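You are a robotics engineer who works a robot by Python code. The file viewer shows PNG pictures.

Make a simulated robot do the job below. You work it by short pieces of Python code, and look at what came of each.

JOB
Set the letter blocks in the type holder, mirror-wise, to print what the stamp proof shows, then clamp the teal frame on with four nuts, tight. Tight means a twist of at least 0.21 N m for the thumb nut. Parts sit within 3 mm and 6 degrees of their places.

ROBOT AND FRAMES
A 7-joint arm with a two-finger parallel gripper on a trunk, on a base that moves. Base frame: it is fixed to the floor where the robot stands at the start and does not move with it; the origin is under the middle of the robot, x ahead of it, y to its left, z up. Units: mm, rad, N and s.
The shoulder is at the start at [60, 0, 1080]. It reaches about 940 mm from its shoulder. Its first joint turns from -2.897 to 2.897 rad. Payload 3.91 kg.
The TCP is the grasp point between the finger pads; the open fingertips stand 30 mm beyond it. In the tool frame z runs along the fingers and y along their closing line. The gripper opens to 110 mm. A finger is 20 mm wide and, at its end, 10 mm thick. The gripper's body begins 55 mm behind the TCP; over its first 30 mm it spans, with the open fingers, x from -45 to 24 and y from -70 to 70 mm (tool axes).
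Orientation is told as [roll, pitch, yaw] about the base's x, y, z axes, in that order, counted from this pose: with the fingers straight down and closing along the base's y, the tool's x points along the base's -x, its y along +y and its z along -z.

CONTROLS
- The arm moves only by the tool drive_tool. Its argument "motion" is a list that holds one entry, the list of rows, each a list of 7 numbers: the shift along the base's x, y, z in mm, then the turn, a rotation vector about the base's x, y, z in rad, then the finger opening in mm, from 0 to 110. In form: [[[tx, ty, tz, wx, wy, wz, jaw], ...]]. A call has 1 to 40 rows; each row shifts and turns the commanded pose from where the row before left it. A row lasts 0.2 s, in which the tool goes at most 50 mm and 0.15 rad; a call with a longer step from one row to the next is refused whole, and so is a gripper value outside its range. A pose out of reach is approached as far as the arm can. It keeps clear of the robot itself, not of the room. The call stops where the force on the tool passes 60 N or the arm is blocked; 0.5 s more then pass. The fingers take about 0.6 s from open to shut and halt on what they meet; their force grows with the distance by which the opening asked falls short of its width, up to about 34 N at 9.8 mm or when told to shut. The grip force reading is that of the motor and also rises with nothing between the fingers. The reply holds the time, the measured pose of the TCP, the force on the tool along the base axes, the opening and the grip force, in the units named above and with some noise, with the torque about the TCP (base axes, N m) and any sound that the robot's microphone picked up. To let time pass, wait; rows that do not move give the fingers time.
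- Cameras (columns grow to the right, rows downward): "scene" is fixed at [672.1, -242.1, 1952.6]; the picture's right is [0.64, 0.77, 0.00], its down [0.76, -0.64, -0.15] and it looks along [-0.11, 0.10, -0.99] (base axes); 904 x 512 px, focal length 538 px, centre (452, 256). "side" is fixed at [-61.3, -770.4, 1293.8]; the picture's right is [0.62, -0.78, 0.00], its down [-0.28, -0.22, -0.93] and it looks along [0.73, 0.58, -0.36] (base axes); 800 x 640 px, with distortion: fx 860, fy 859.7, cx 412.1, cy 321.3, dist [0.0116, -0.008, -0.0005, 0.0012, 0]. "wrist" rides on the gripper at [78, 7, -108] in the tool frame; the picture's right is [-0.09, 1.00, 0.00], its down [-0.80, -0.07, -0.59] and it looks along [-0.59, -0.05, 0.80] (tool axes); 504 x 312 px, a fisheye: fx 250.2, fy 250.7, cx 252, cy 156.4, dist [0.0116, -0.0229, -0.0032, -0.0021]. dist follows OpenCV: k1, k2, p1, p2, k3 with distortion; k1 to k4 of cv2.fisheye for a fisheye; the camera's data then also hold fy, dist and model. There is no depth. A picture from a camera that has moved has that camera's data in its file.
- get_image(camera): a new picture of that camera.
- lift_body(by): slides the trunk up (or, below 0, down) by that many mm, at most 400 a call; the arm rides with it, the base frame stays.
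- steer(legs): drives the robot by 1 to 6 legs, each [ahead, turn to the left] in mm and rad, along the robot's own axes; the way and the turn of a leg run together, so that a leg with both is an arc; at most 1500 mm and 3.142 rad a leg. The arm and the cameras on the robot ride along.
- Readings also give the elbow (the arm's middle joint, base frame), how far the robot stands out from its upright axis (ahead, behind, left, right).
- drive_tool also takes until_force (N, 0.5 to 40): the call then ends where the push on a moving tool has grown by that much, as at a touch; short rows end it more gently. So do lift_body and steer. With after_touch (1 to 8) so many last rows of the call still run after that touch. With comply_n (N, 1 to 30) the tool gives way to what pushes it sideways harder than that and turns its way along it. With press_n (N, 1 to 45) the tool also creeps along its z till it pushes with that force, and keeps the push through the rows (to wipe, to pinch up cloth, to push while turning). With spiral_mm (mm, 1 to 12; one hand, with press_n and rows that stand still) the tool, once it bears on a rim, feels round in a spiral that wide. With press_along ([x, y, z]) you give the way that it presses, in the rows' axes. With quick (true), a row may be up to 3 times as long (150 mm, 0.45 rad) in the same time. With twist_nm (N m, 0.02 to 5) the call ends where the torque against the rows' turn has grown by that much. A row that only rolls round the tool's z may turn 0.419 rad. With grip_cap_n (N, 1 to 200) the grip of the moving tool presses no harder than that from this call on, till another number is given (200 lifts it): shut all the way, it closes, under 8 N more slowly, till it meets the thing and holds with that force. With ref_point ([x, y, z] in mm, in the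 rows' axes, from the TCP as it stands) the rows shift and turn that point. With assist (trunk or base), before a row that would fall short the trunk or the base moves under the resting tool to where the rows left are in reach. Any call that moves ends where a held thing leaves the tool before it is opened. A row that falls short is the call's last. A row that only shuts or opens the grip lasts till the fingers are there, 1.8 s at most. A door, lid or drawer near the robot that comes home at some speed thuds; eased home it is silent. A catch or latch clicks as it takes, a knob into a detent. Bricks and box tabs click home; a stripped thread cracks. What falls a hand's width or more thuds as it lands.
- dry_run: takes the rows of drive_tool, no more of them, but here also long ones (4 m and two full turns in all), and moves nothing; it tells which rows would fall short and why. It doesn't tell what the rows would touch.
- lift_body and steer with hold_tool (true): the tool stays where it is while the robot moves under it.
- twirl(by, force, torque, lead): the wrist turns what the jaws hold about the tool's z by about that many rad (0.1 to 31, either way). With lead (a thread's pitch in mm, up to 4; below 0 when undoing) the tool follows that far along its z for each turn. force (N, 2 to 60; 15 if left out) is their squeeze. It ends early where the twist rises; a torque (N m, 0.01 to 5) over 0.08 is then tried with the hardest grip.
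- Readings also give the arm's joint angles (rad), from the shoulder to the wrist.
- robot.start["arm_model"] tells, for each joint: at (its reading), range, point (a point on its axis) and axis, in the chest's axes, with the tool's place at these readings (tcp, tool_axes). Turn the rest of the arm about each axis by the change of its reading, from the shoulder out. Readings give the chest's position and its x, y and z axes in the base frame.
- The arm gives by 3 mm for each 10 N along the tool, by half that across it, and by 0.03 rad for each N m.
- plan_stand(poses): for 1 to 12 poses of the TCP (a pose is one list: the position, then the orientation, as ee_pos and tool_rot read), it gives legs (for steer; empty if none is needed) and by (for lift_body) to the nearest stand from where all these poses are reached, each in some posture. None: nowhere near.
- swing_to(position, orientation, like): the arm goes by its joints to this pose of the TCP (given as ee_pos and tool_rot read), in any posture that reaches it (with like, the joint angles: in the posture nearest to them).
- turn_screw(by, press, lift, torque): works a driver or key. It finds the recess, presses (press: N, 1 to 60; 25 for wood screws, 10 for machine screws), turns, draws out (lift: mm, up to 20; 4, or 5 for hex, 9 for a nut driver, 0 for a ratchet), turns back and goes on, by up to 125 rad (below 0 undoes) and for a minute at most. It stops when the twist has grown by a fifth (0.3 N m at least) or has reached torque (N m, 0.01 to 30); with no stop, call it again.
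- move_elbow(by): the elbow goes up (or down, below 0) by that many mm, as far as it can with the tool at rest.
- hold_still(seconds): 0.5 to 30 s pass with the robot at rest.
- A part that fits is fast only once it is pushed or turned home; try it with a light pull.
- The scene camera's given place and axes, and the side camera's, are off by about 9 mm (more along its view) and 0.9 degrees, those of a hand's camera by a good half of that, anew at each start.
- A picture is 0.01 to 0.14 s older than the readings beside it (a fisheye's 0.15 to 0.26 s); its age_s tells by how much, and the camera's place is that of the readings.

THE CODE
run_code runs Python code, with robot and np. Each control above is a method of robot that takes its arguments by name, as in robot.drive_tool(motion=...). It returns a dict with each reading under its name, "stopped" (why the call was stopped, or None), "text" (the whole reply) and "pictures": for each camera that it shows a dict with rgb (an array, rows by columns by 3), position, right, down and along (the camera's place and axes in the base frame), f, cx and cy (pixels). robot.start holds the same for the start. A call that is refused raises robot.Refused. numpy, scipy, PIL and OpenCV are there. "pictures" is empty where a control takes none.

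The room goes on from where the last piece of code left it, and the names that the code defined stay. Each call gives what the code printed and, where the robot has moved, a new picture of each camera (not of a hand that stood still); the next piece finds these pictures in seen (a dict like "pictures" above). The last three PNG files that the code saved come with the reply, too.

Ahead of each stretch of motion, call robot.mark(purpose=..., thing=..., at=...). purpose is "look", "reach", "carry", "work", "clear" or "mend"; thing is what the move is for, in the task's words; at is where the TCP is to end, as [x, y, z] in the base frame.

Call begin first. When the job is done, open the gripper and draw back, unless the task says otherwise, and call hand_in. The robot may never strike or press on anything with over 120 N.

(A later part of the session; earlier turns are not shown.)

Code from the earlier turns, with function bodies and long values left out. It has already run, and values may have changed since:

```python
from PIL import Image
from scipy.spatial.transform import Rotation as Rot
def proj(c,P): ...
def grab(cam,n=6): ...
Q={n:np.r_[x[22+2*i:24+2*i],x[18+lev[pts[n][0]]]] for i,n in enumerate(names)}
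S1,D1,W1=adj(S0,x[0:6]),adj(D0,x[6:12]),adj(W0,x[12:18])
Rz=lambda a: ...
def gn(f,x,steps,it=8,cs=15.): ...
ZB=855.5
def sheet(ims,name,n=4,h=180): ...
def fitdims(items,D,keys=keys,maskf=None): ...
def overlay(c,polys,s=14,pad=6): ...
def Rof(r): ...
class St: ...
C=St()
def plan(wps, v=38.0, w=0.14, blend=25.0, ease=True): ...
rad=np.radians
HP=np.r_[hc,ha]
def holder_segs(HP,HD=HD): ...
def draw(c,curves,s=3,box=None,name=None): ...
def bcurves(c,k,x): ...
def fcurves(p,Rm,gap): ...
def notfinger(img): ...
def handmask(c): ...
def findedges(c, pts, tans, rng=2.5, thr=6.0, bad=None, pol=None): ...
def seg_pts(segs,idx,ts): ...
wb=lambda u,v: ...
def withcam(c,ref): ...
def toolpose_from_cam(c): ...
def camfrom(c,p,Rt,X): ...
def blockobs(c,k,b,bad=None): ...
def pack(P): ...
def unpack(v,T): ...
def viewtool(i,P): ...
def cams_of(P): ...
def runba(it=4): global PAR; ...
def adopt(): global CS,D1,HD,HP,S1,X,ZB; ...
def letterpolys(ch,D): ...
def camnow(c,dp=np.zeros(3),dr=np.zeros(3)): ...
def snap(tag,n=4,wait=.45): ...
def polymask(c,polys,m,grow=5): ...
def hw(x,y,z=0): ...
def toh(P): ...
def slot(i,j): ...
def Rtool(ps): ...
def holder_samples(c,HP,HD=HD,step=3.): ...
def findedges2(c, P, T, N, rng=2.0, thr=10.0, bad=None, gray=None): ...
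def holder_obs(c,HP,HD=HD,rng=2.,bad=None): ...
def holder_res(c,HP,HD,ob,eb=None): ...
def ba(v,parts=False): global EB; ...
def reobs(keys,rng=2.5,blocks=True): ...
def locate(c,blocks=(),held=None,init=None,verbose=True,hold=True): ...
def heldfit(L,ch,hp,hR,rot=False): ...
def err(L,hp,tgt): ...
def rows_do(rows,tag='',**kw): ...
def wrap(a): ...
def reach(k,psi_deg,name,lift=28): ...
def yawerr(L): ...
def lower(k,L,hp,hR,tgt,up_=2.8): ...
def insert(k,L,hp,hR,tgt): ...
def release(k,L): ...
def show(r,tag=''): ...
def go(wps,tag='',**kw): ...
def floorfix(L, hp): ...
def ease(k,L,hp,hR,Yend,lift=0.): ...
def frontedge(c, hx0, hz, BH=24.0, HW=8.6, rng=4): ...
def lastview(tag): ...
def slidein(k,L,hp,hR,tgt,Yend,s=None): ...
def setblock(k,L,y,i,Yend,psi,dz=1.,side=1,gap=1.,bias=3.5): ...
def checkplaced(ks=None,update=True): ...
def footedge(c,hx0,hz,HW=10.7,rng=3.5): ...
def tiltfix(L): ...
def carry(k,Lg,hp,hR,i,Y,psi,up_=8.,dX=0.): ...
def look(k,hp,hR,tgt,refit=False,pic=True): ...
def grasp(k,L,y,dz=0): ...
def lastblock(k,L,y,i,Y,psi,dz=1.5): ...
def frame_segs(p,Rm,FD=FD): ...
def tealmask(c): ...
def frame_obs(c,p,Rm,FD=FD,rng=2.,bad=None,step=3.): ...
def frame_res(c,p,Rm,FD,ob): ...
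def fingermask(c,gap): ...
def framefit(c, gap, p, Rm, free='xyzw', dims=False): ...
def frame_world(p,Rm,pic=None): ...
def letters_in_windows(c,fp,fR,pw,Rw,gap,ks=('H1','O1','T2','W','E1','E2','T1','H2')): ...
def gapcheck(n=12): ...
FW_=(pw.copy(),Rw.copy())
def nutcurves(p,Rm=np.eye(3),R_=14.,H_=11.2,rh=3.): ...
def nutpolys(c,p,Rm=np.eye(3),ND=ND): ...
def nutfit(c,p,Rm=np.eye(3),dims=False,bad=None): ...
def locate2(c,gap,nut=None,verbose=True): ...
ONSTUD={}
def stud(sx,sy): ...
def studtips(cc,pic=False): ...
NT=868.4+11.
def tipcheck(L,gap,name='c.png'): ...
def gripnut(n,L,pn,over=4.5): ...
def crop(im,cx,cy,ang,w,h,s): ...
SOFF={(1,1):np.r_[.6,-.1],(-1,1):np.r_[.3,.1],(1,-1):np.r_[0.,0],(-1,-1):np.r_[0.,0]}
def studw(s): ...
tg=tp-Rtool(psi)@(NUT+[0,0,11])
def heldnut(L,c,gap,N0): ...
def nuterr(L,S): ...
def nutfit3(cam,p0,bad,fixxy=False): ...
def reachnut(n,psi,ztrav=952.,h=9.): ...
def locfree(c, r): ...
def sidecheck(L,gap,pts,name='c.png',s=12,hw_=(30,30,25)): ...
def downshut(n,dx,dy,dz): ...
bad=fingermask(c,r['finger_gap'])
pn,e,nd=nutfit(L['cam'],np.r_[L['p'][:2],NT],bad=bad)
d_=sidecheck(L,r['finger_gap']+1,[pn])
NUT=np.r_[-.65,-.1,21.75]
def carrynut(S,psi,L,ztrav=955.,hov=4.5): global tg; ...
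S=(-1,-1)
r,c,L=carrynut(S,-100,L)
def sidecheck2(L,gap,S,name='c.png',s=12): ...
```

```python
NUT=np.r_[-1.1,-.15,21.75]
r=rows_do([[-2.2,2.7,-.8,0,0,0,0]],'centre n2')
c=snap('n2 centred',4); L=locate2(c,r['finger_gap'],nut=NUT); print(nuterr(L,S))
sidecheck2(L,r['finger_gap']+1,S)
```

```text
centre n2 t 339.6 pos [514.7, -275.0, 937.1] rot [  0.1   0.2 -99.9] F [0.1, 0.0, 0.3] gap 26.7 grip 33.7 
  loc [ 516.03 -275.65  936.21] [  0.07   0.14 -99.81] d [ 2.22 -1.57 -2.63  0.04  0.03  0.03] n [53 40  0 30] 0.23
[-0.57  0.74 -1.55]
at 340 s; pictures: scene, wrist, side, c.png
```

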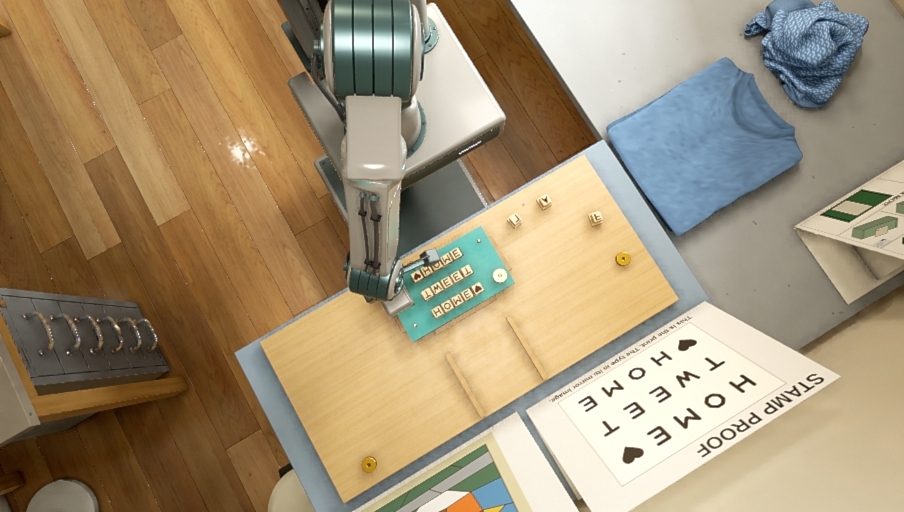

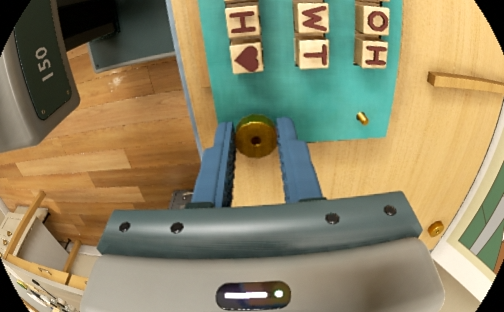

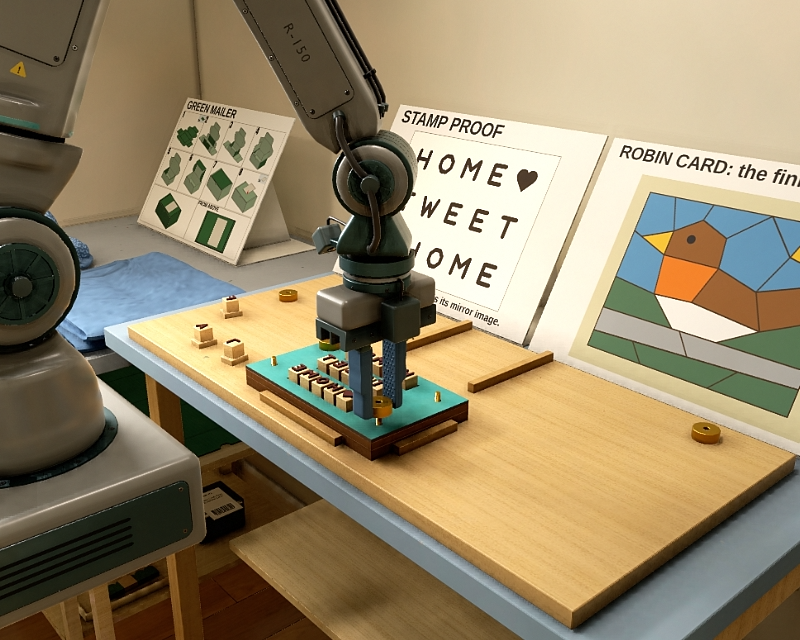

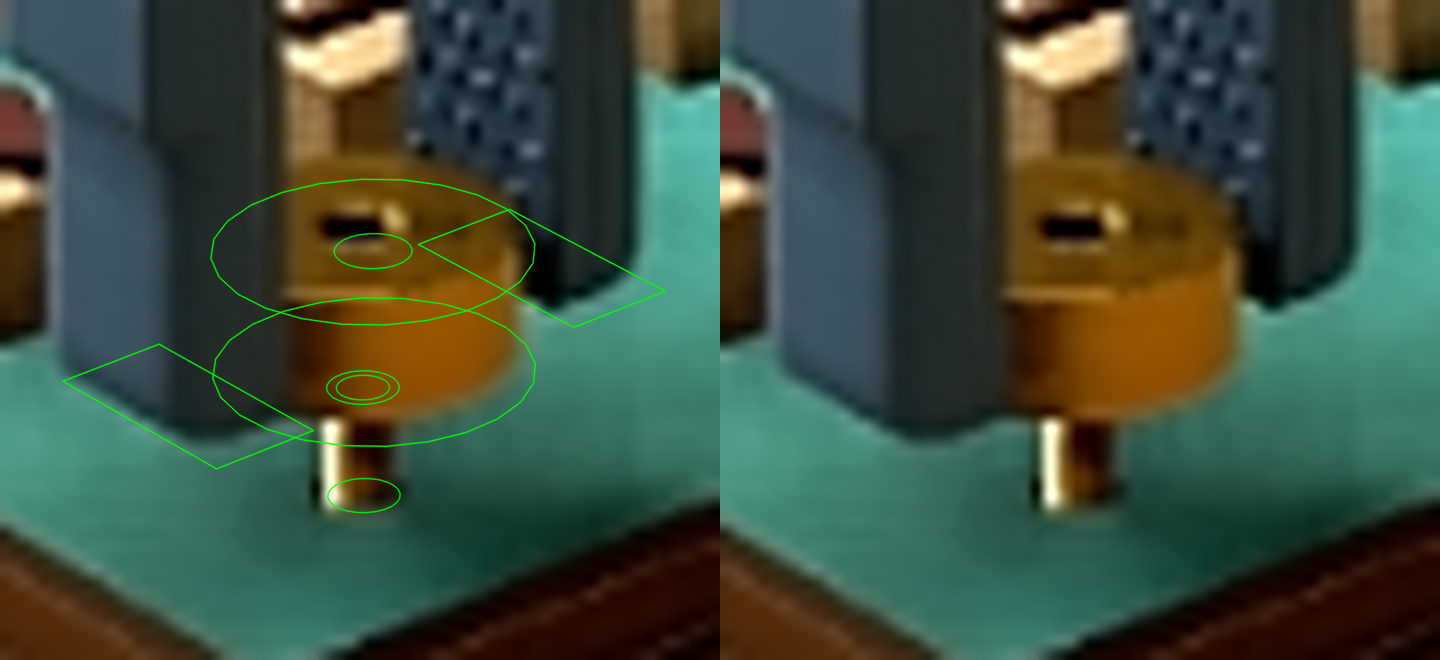

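```python
robot.mark(purpose='work',thing='thumb nut',at=[float(a) for a in studw(S)+[0,0,23]])
r=rows_do([[0,0,-.5,0,0,0,0]]+[[0,0,0,0,0,0,0]]*5,'seat n2',press_n=5); print(r['mean force'],r['ft_torque'])
c=snap('n2 seat',4); L=locate2(c,r['finger_gap'],nut=NUT); print(nuterr(L,S),heldnut(L,c,r['finger_gap'],NUT))
sidecheck2(L,r['finger_gap']+1,S)
```

```text
seat n2 t 341.2 pos [514.4, -274.6, 926.7] rot [  0.1   0.3 -99.9] F [0.0, 0.3, 1.0] gap 26.7 grip 33.7 
[-0.22, -0.14, -0.58] [-0.01, 0.02, 0.02]
  loc [ 515.2  -274.68  929.01] [  0.     0.07 -99.82] d [0.1  0.3  1.68 0.03 0.03 0.07] n [53 38  0 30] 0.3
[ 0.31 -0.2   5.64] (array([-0.87, -0.18, 21.75]), np.float64(11.031226953465216))
at 341 s; pictures: scene, wrist, side, c.png
```

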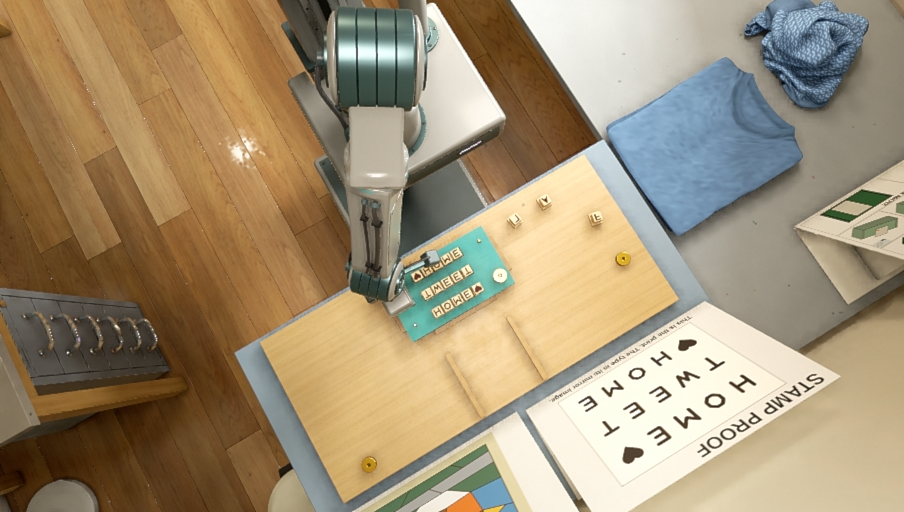

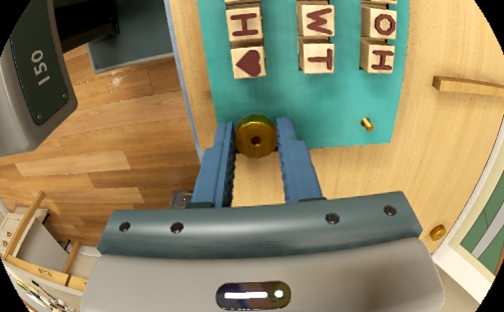

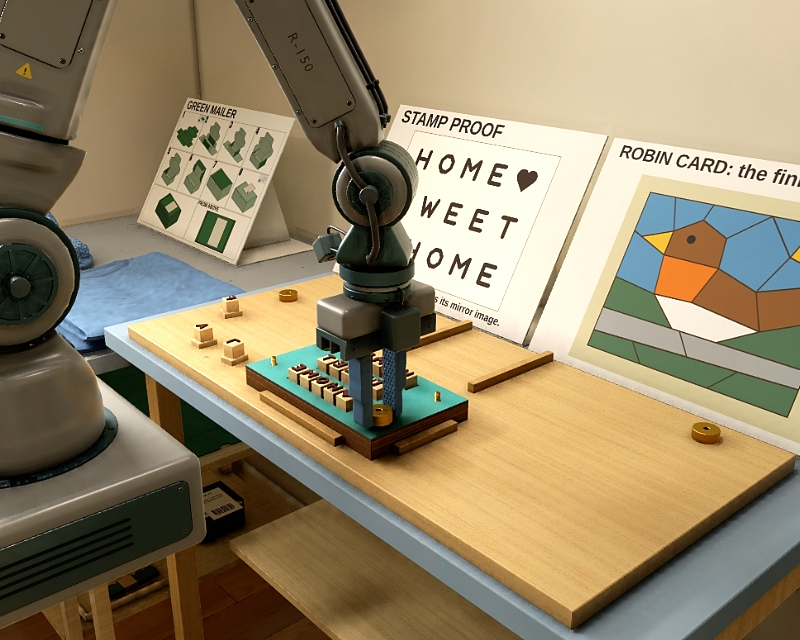

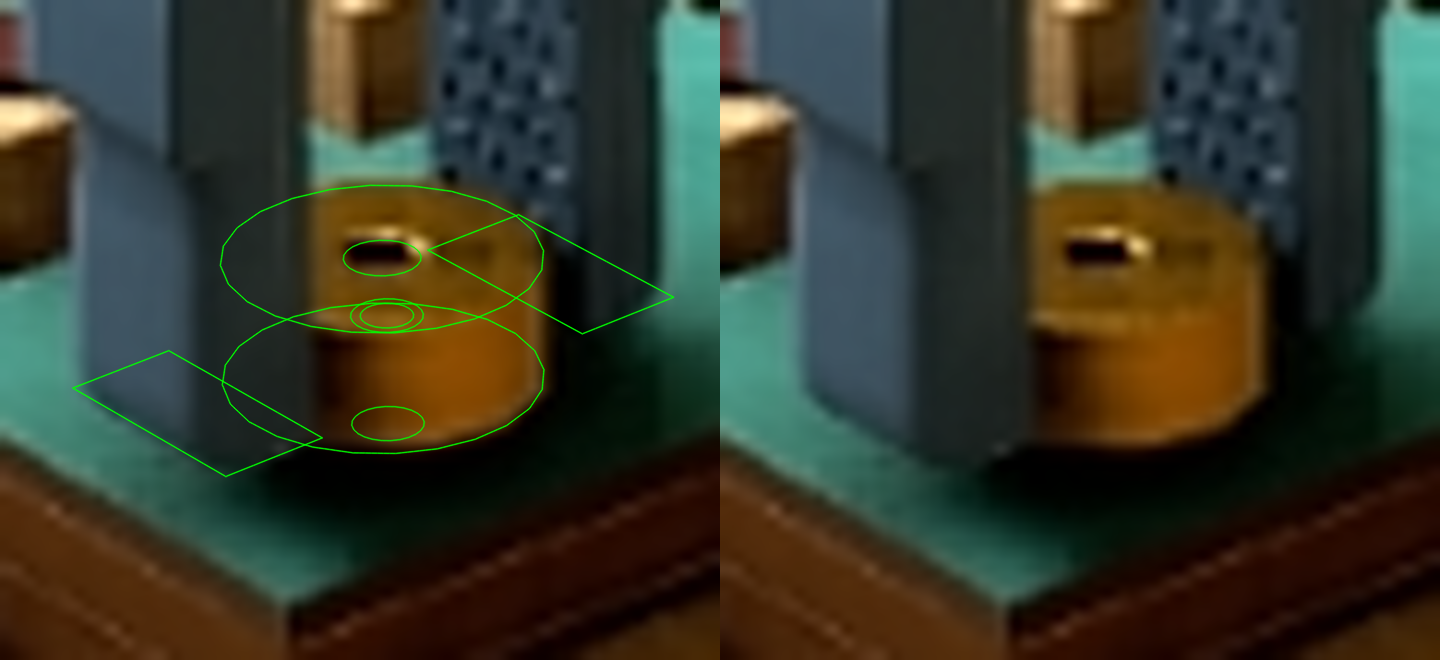

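```python
def tw(S,by=31,lead=1,torque=.30):
    r=robot.twirl(by=by,lead=lead,torque=torque); C.r=r; show(r,'twirl'); print('   j',r['joint angles'],r['elbow'])
    c=snap('tw',4); L=locate2(c,r['finger_gap'],nut=np.r_[0,0,21.]); bad=fingermask(c,r['finger_gap'])
    p,e=nutfit3(L['cam'],studw(S)+[0,0,1.5],bad,True); print('   nut top',p[2],'(seated 903.1)  tips over frame',L['p'][2]-30-892.15)
    draw(L['cam'],nutcurves(np.r_[studw(S)[:2],892.15+11],R_=13.1,H_=11,rh=3.2),8,(205,85,305,185),'a.png')
    return r,c,L
r,c,L=tw(S)
```

```text
twirl t 408.7 pos [513.4, -276.3, 921.9] rot [ -0.7  -0.1 109.1] F [-0.1, -0.6, 0.2] gap 42.7 grip 0.1 
    ['fingers rolled: 21.468', 'strokes: 8']
   j [-0.483, 0.564, -1.101, 2.419, 0.918, 0.658, 2.854] [469.5, -49.4, 1390.8]
  loc [ 515.17 -276.09  923.47] [ -0.79  -0.3  109.3 ] d [ 2.74 -0.46 -1.03  0.02 -0.    0.14] n [60 15  0 57] 0.35
   nut top 904.1622015388955 (seated 903.1)  tips over frame 1.3154468708702325
at 409 s; pictures: scene, wrist, side, a.png
```

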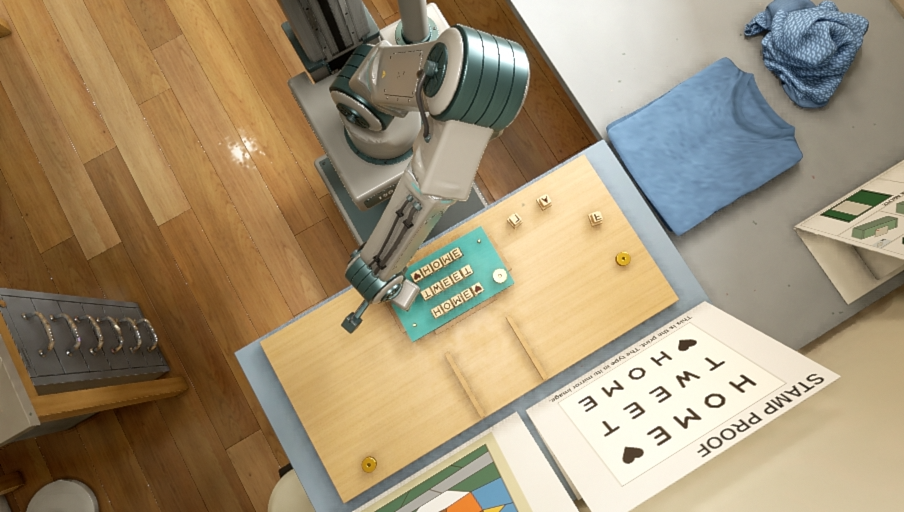

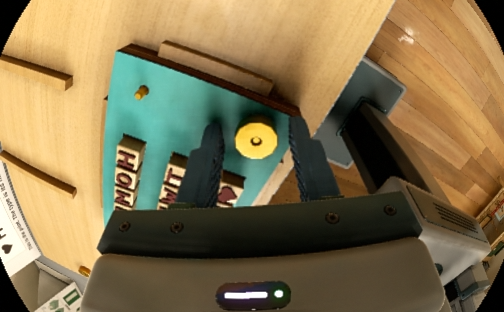

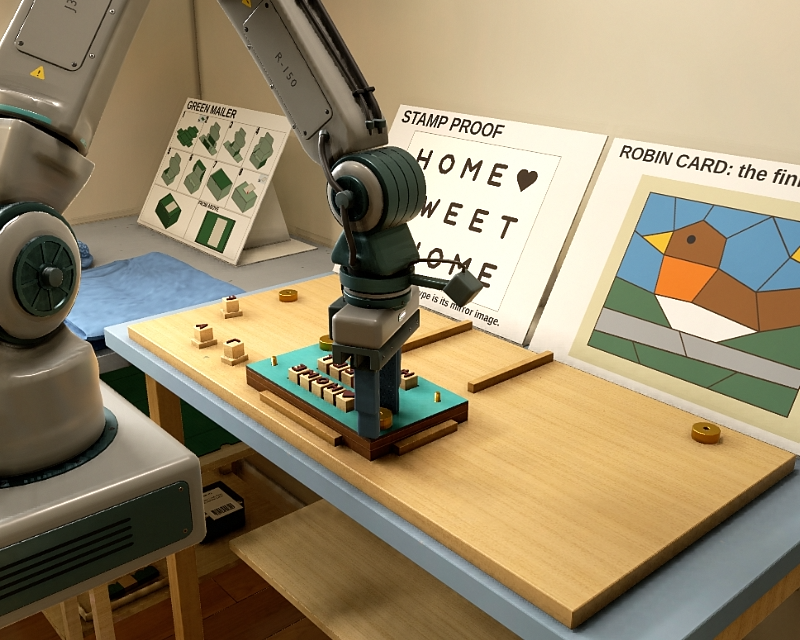

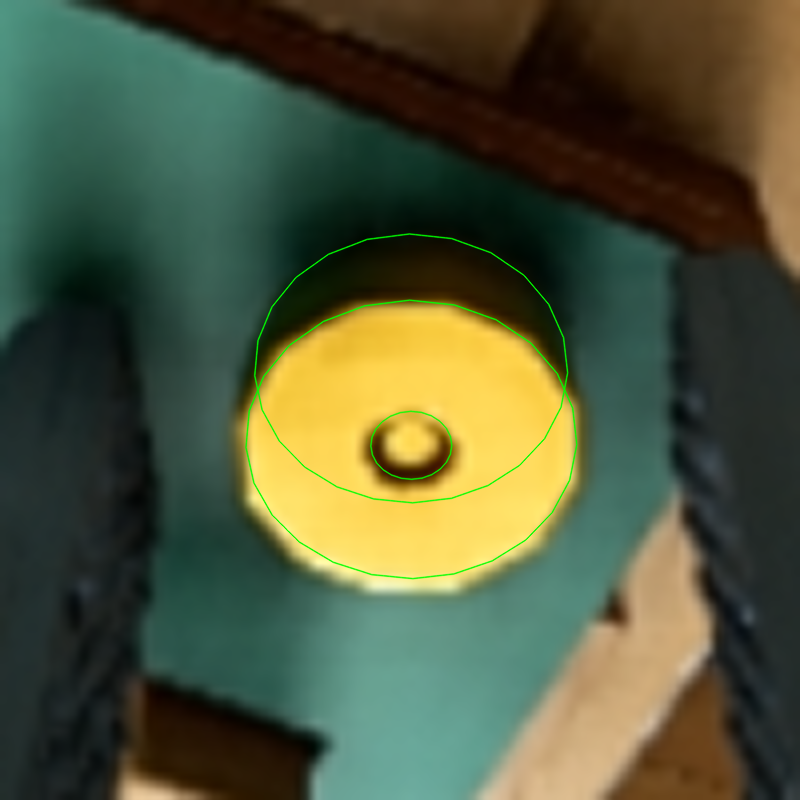

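```python
r=rows_do([[0,0,2.2,0,0,0,42.5]],'raise')
r,c,L=tw(S,by=16)
```

```text
raise t 409.4 pos [512.6, -275.8, 925.0] rot [ -0.7  -0.1 109.1] F [0.4, -0.1, -0.9] gap 42.7 grip 0.0 
twirl t 441.3 pos [513.4, -275.7, 924.7] rot [  -0.1    0.6 -130.5] F [-0.5, 0.2, -0.6] gap 41.4 grip 0.1 STOP the twist at the wrist rose to the torque asked for
    ['fingers rolled: 4.102', 'strokes: 4', 'stopped: the twist at the wrist rose to the torque asked for']
   j [-0.098, 0.354, -0.623, 2.417, 0.478, 0.478, 1.173] [407.6, -115.7, 1422.6]
  loc [ 515.01 -275.37  925.18] [  -0.13    0.47 -130.36] d [ 2.18 -0.34  0.32  0.11  0.02  0.15] n [27 64  0 40] 0.54
   nut top 901.403038363316 (seated 903.1)  tips over frame 3.0315808311025876
at 441 s; pictures: scene, wrist, side, a.png
```

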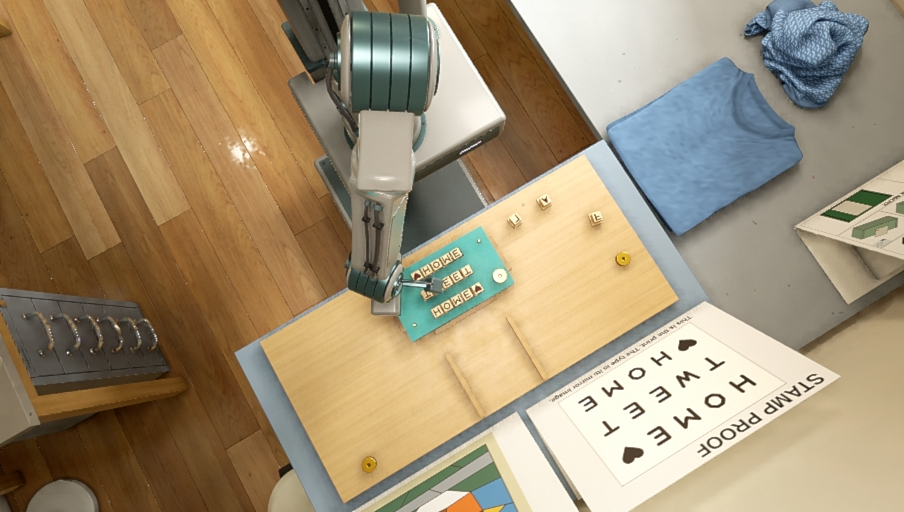

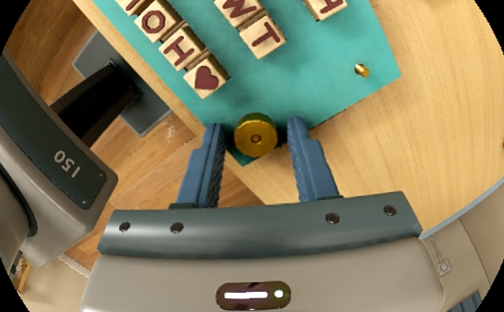

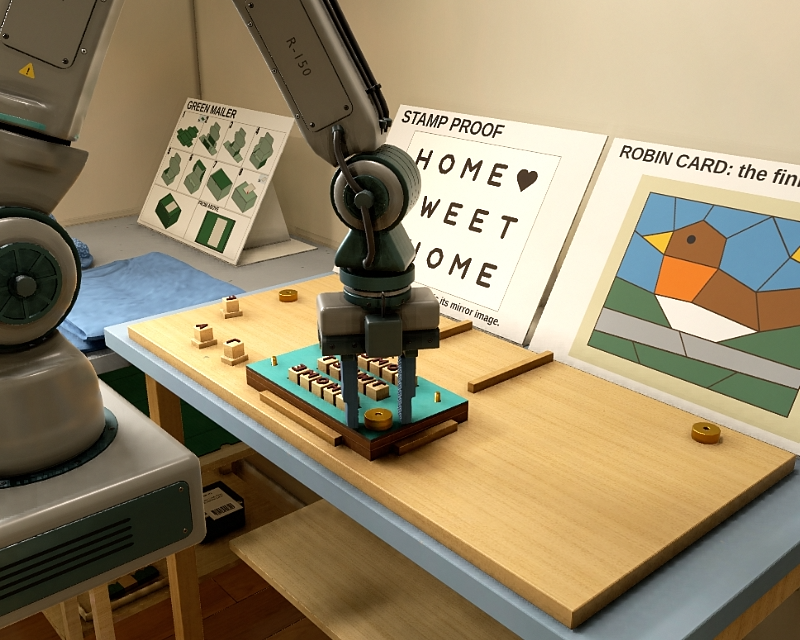

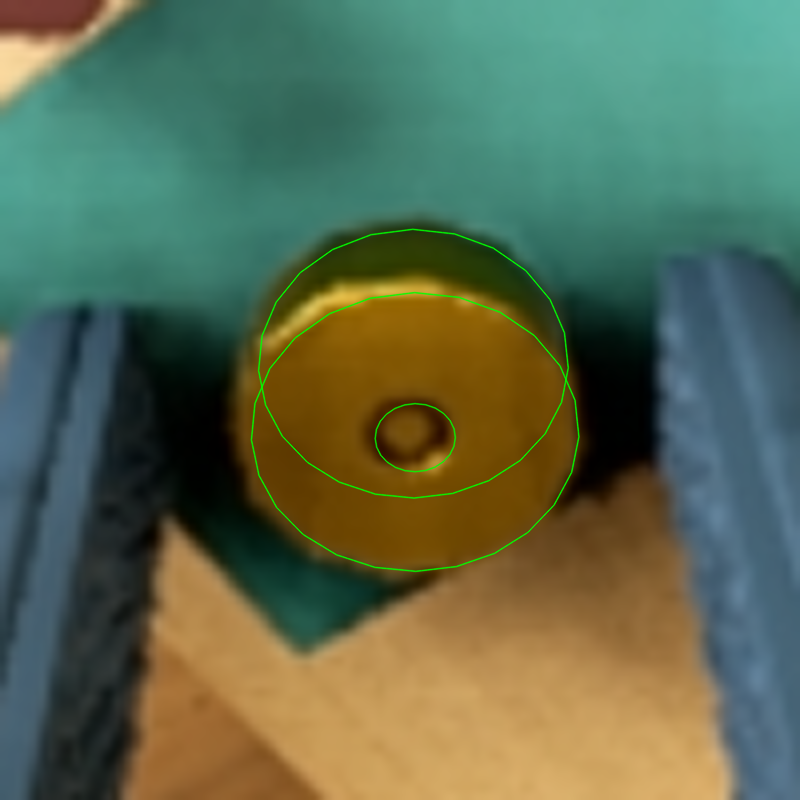

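```python
print(FW_, HP)
d_=withcam(grab('side',6),D1)
ims=[]
for s in [(-1,-1)]:
    q=proj(d_,studw(s))[0].astype(int); box=(q[0]-30,q[1]-22,q[0]+30,q[1]+28)
    ims.append(np.hstack([draw(d_,nutcurves(np.r_[studw(s)[:2],903.1],R_=13.3,H_=11,rh=3.2),12,box),draw(d_,[],12,box)]))
Image.fromarray(np.vstack(ims)).save('a.png')
```

```text
(array([ 570.67, -189.51,  892.15]), array([[ 0.99,  0.17,  0.  ],
       [-0.17,  0.99, -0.  ],
       [-0.  ,  0.  ,  1.  ]])) [ 570.23 -189.15  888.1    -0.17]
at 441 s; pictures: a.png
```

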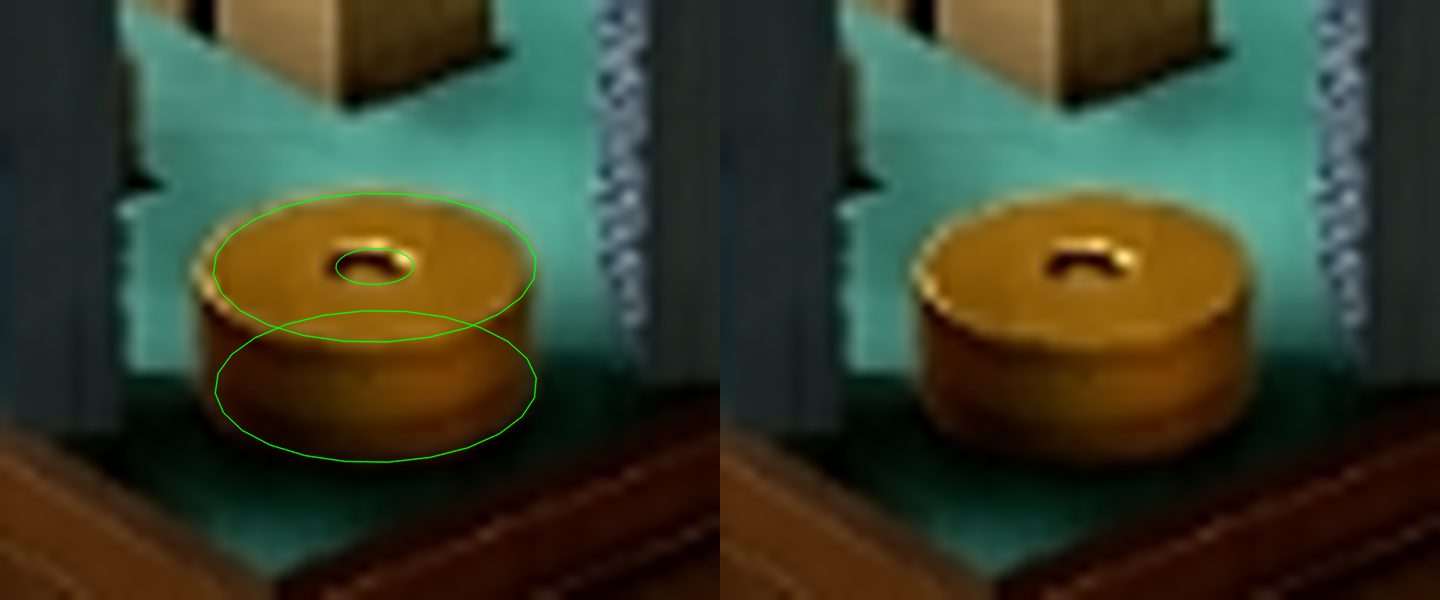

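```python
ONSTUD[(-1,-1)]=np.r_[studw((-1,-1))[:2],903.1]
C.p=np.array(r['ee_pos'])+[.4,0,.8]; C.yaw=r['tool_rot'][2]; C.jaw=41.5
def reachrows(n,psi,ztrav=952.,h=9.):
    p=Q[n]; hov=np.r_[p[:2],NT+30+h]
    rows,end=plan([((*C.p[:2],ztrav),C.yaw,C.jaw),((*hov[:2],ztrav-4),rad(psi),42),(hov,rad(psi),42)],v=34,blend=12)
    return rows+[[0,0,0,0,0,0,42]]*2,end
rows,end=reachrows('n4',-30); print(len(rows))
dr=robot.dry_run(motion=[rows+[[0,0,-20,0,0,0,42]]]); print(dr['text'])
```

```text
18
every row is in reach
at 441 s; pictures: scene, wrist, side
```

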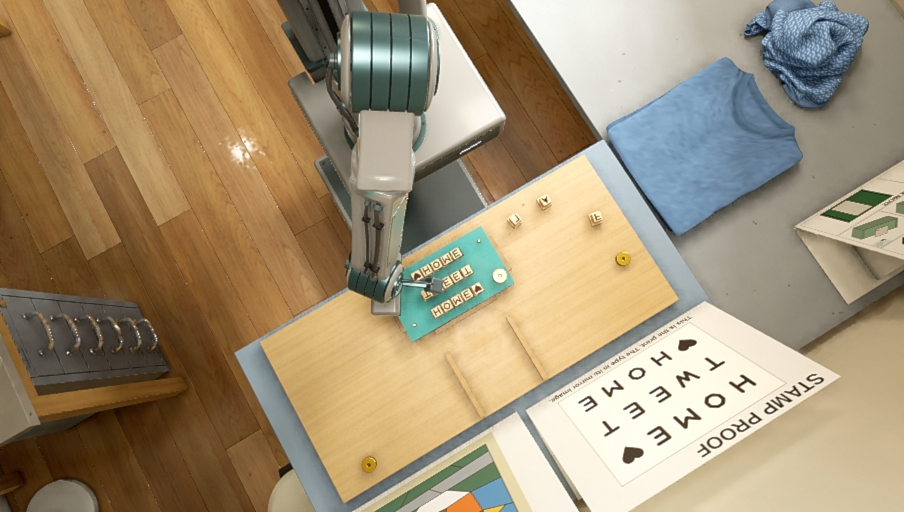

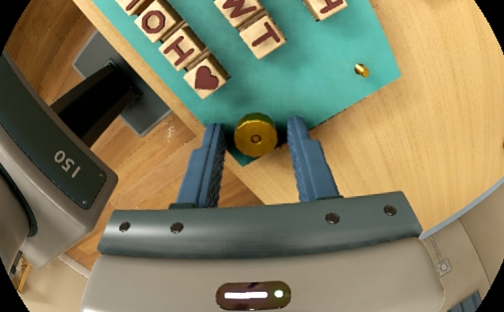

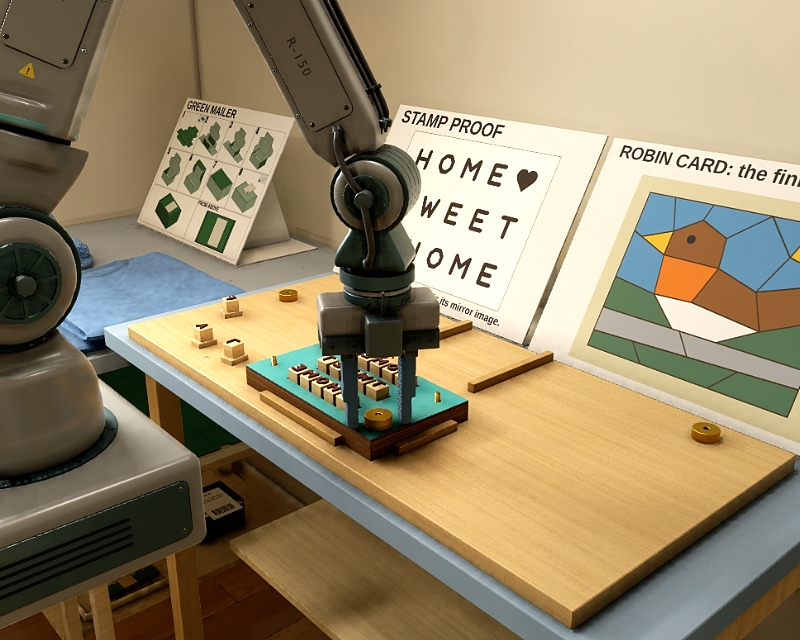

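```python
def hovernut(n,rows,end):
    robot.mark(purpose='reach',thing='thumb nut',at=[float(Q[n][0]),float(Q[n][1]),float(ZB+33)])
    r=rows_do(rows,'hover '+n); C.p=end[:3].copy(); C.yaw=end[3]; c=snap('hover'+n); L=locfree(c,r)
    pn,e,nd=nutfit(L['cam'],np.r_[Q[n][:2],NT],bad=fingermask(c,r['finger_gap'])); print(pn,e,'in tool',L['R'].T@(pn-L['p']),'shift',pn-L['p'])
    draw(L['cam'],nutcurves(pn,R_=13.1,H_=11,rh=3.2),8,(205,65,305,165),'a.png')
    sidecheck(L,r['finger_gap']+1,[pn],s=9,hw_=(40,35,35))
    return r,c,L,pn
r,c,L,pn=hovernut('n4',rows,end)
```

```text
hover n4 t 445.2 pos [736.2, -521.6, 916.4] rot [  0.1   0.4 -30. ] F [0.4, -0.1, 0.3] gap 41.4 grip 0.0 
  free [ 735.94 -522.84  917.23] [ -0.08   0.27 -29.87] spread [-1.31 -2.48 -0.34]
[ 736.54 -524.42  879.4 ] 10.098401308258222 in tool [-1.48 -1.02 37.83] shift [  0.59  -1.58 -37.83]
at 445 s; pictures: scene, wrist, side, a.png, c.png
```

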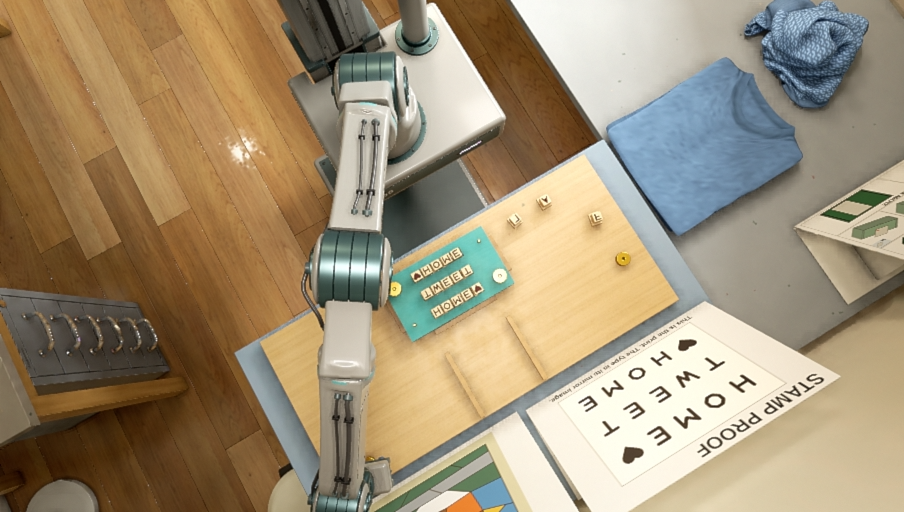

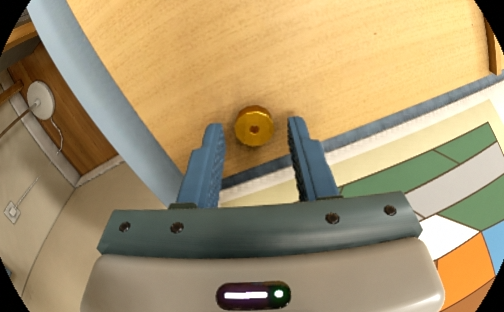

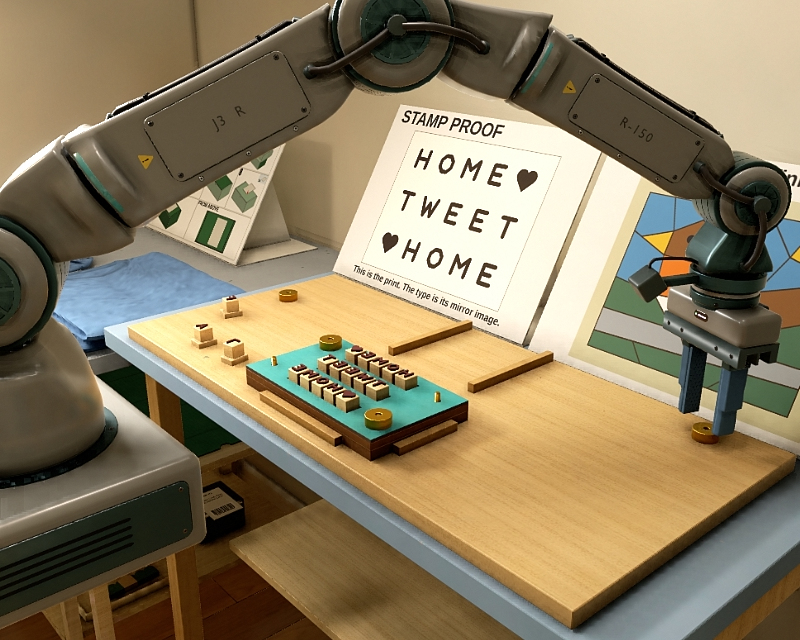

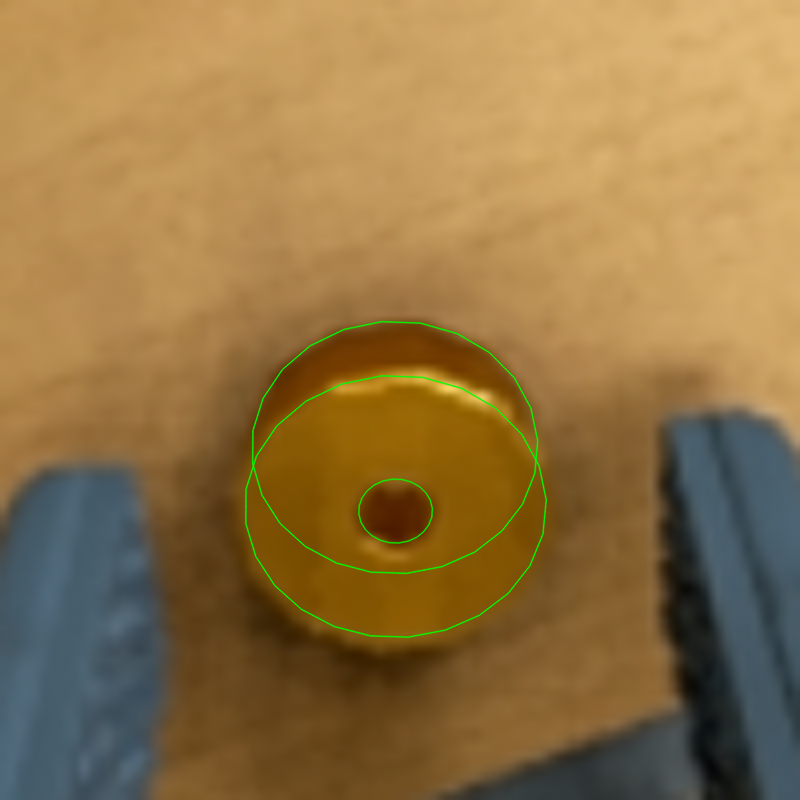

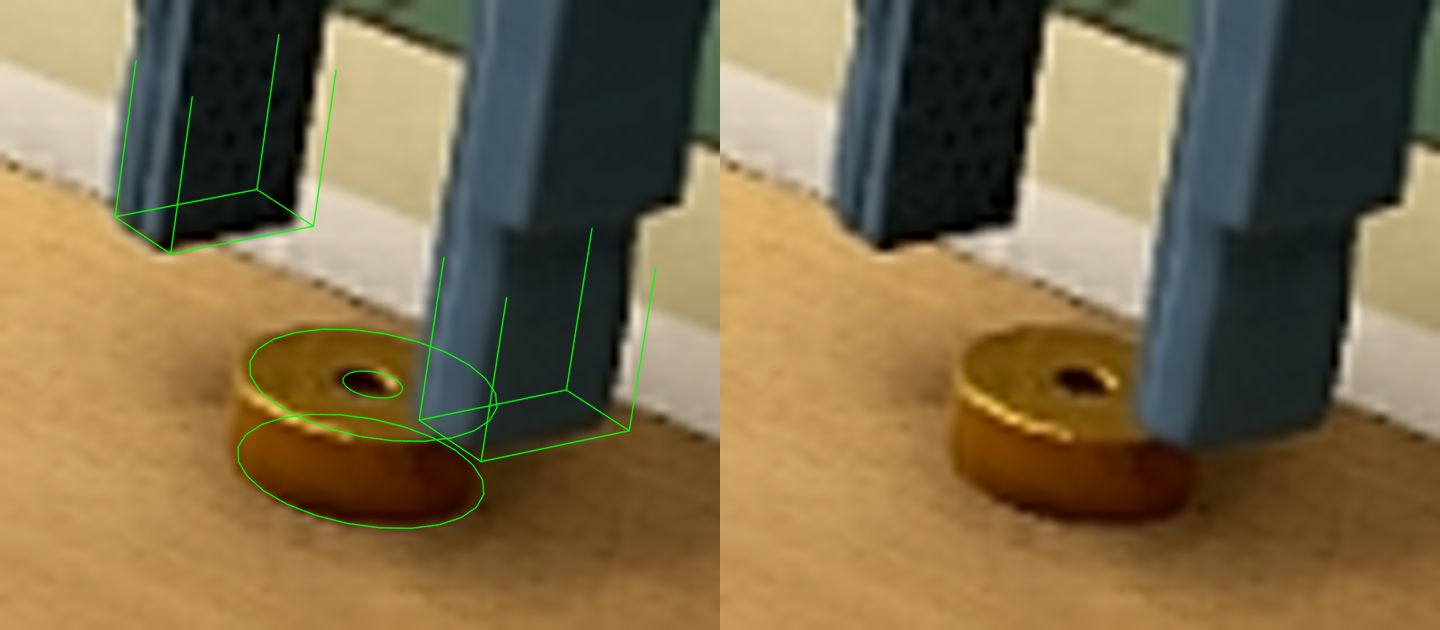

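```python
pf,Rf=frame_world(FW_[0].copy(),FW_[1].copy()); print(pf,toh(FW_[0]),np.degrees(Rot.from_matrix(Rz(-HP[3])@FW_[1]).as_rotvec()))
r=downshut('n4',.9,-1.7,-16.0)
c=snap('n4 held',4); L=locfree(c,r)
bad=fingermask(c,r['finger_gap'])
pn,e,nd=nutfit(L['cam'],np.r_[L['p'][:2],NT],bad=bad); NUT=L['R'].T@(pn-L['p']); print(pn,e,NUT)
draw(L['cam'],nutcurves(pn,R_=13.1,H_=11,rh=3.2)+fcurves(L['p'],L['R'],27.3),8,(205,85,305,185),'a.png')
d_=sidecheck(L,r['finger_gap']+1,[pn])
```

```text
fixed cams: frame top in holder [ 0.55 -0.24  4.  ] rot [ 0.04  0.05 -0.59] n [240, 422] rms 0.13
[ 570.73 -189.48  892.1 ] [ 0.5  -0.28  4.05] [ 0.03  0.06 -0.13]
grip n4 t 447.3 pos [736.6, -524.7, 901.1] rot [  0.1   0.5 -30. ] F [-0.6, 0.8, -0.1] gap 26.1 grip 33.7 
  free [ 737.19 -525.41  901.99] [ -0.01   0.4  -29.95] spread [ 0.38 -1.43 -0.23]
[ 736.77 -524.93  879.4 ] 11.203007653071163 [ 0.44  0.21 22.59]
at 447 s; pictures: scene, wrist, side, a.png, c.png
```

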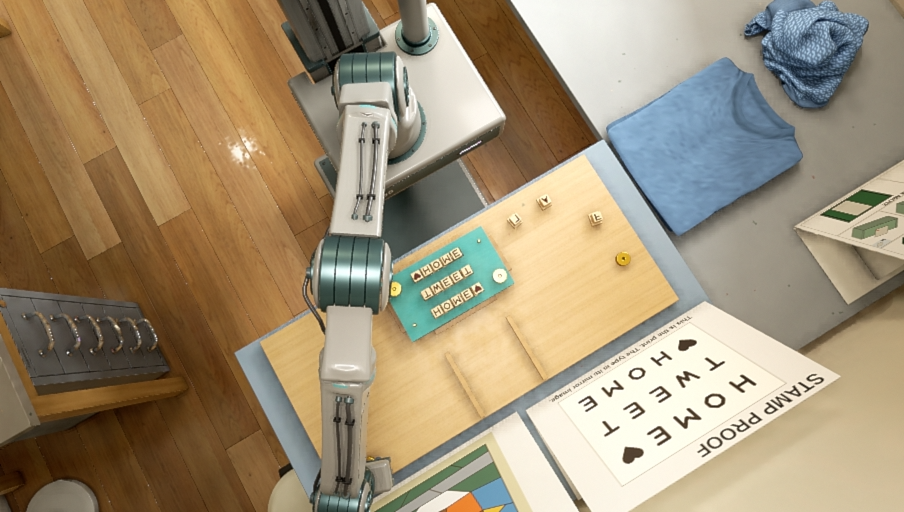

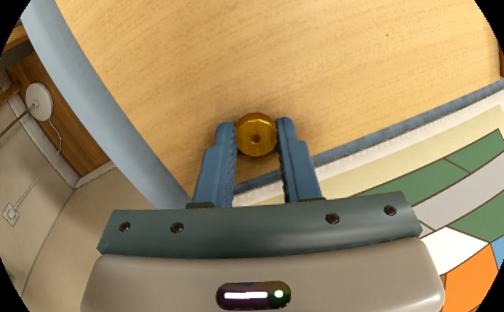

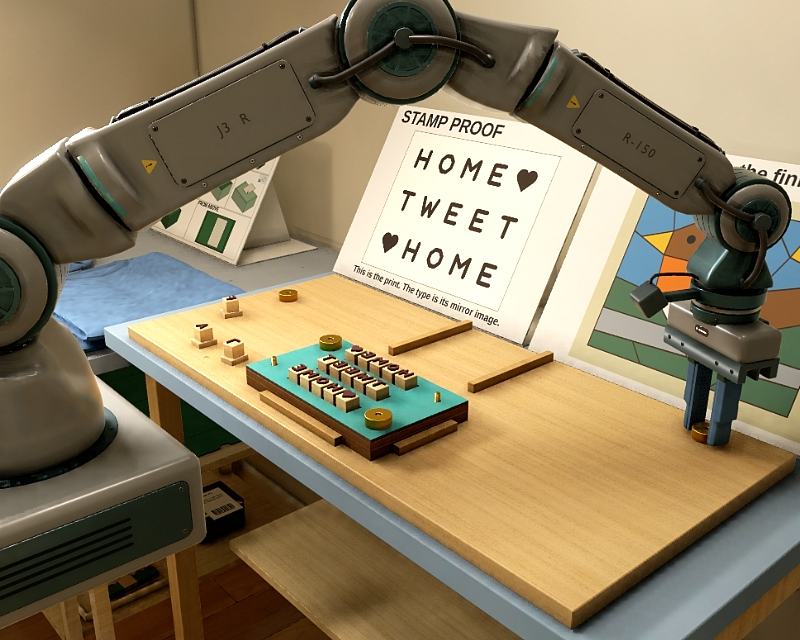

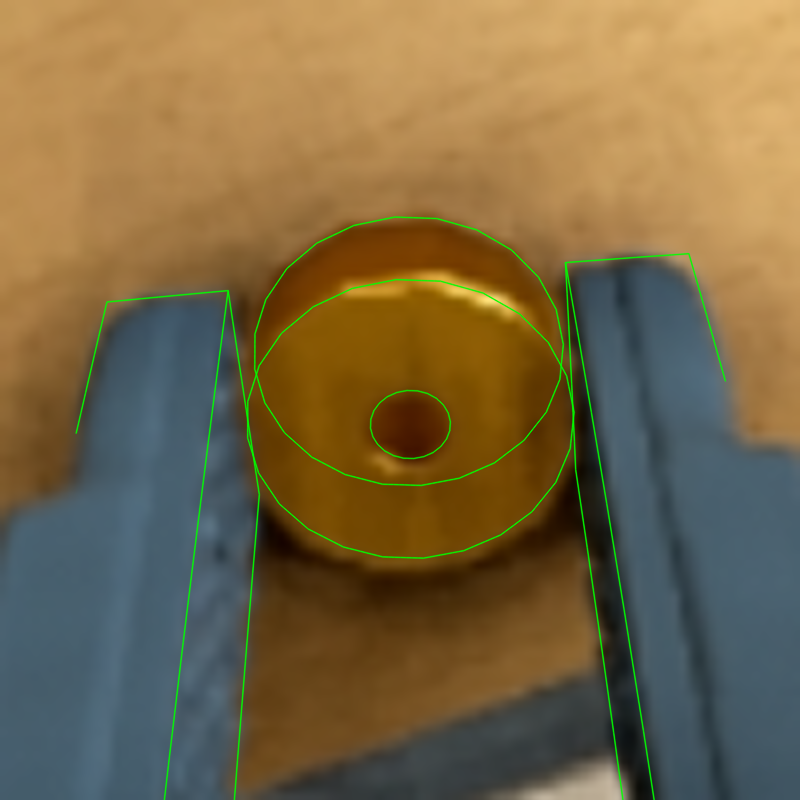

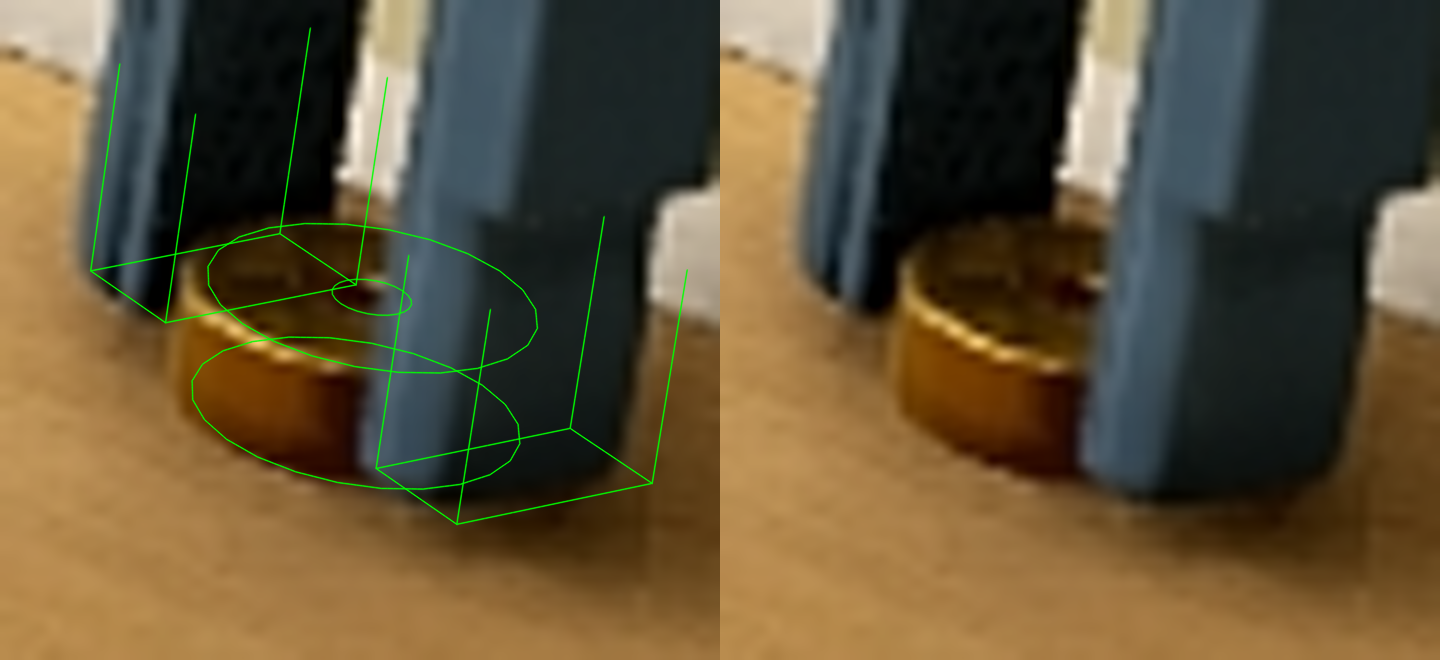

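```python
HP0=HP.copy(); FW0=(FW_[0].copy(),FW_[1].copy())
def updateframe(pf,Rf):
    global FW_
    da=Rot.from_matrix(Rf@FW_[1].T).as_rotvec()[2]
    q=Rz(da)@(HP[:3]-FW_[0])+pf; HP[:2]=q[:2]; HP[3]+=da
    FW_=(np.r_[pf[:2],FW_[0][2]],Rz(da)@FW_[1])
    for s in ONSTUD: ONSTUD[s]=np.r_[studw(s)[:2],903.1]
    print('frame turned',np.degrees(da),HP)
updateframe(pf,Rf)
SOFF[(1,-1)]=np.r_[.3,-.05]
NUT=np.r_[0.05,.15,22.9]
def carrynut(S,psi,L,ztrav=957.,hov=5.):
    global tg
    C.p=L['p'].copy(); C.yaw=L['yaw']; C.jaw=0.
    psi=rad(psi); tg=studw(S)-Rtool(psi)@(NUT+[0,0,11])
    robot.mark(purpose='carry',thing='thumb nut',at=[float(a) for a in tg])
    rows,end=plan([((*C.p[:2],ztrav),C.yaw,0),((*tg[:2],ztrav-2),psi,0),(tg+[0,0,hov],psi,0)],v=34,blend=12)
    r=rows_do(rows+[[0,0,0,0,0,0,0]]*2,'carry'); C.p=end[:3].copy(); C.yaw=end[3]
    c=snap('hover stud',4); L=locate2(c,r['finger_gap'],nut=NUT)
    print('held',heldnut(L,c,r['finger_gap'],NUT),'err',nuterr(L,S))
    draw(L['cam'],nutcurves(L['p']+L['R']@NUT,R_=13.1,H_=11,rh=3.2)+fcurves(L['p'],L['R'],27.3),8,(205,85,305,185),'a.png')
    sidecheck2(L,r['finger_gap']+1,S)
    return r,c,L
S=(1,-1)
r,c,L=carrynut(S,-90,L)
```

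```text
frame turned -0.459613430349578 [ 570.29 -189.11  888.1    -0.18]
carry t 450.2 pos [593.1, -288.6, 940.9] rot [  0.1   0.3 -90. ] F [0.6, 0.5, -0.5] gap 26.1 grip 34.2 
  loc [ 593.62 -287.65  941.25] [ -0.07   0.27 -89.9 ] d [ 1.16  1.25 -0.16  0.06  0.03 -0.01] n [40 53  0 17] 0.26
held (array([-0.11, -0.03, 22.9 ]), np.float64(11.54506588325111)) err [-0.72 -2.07 -5.44]
at 450 s; pictures: scene, wrist, side, a.png, c.png
```

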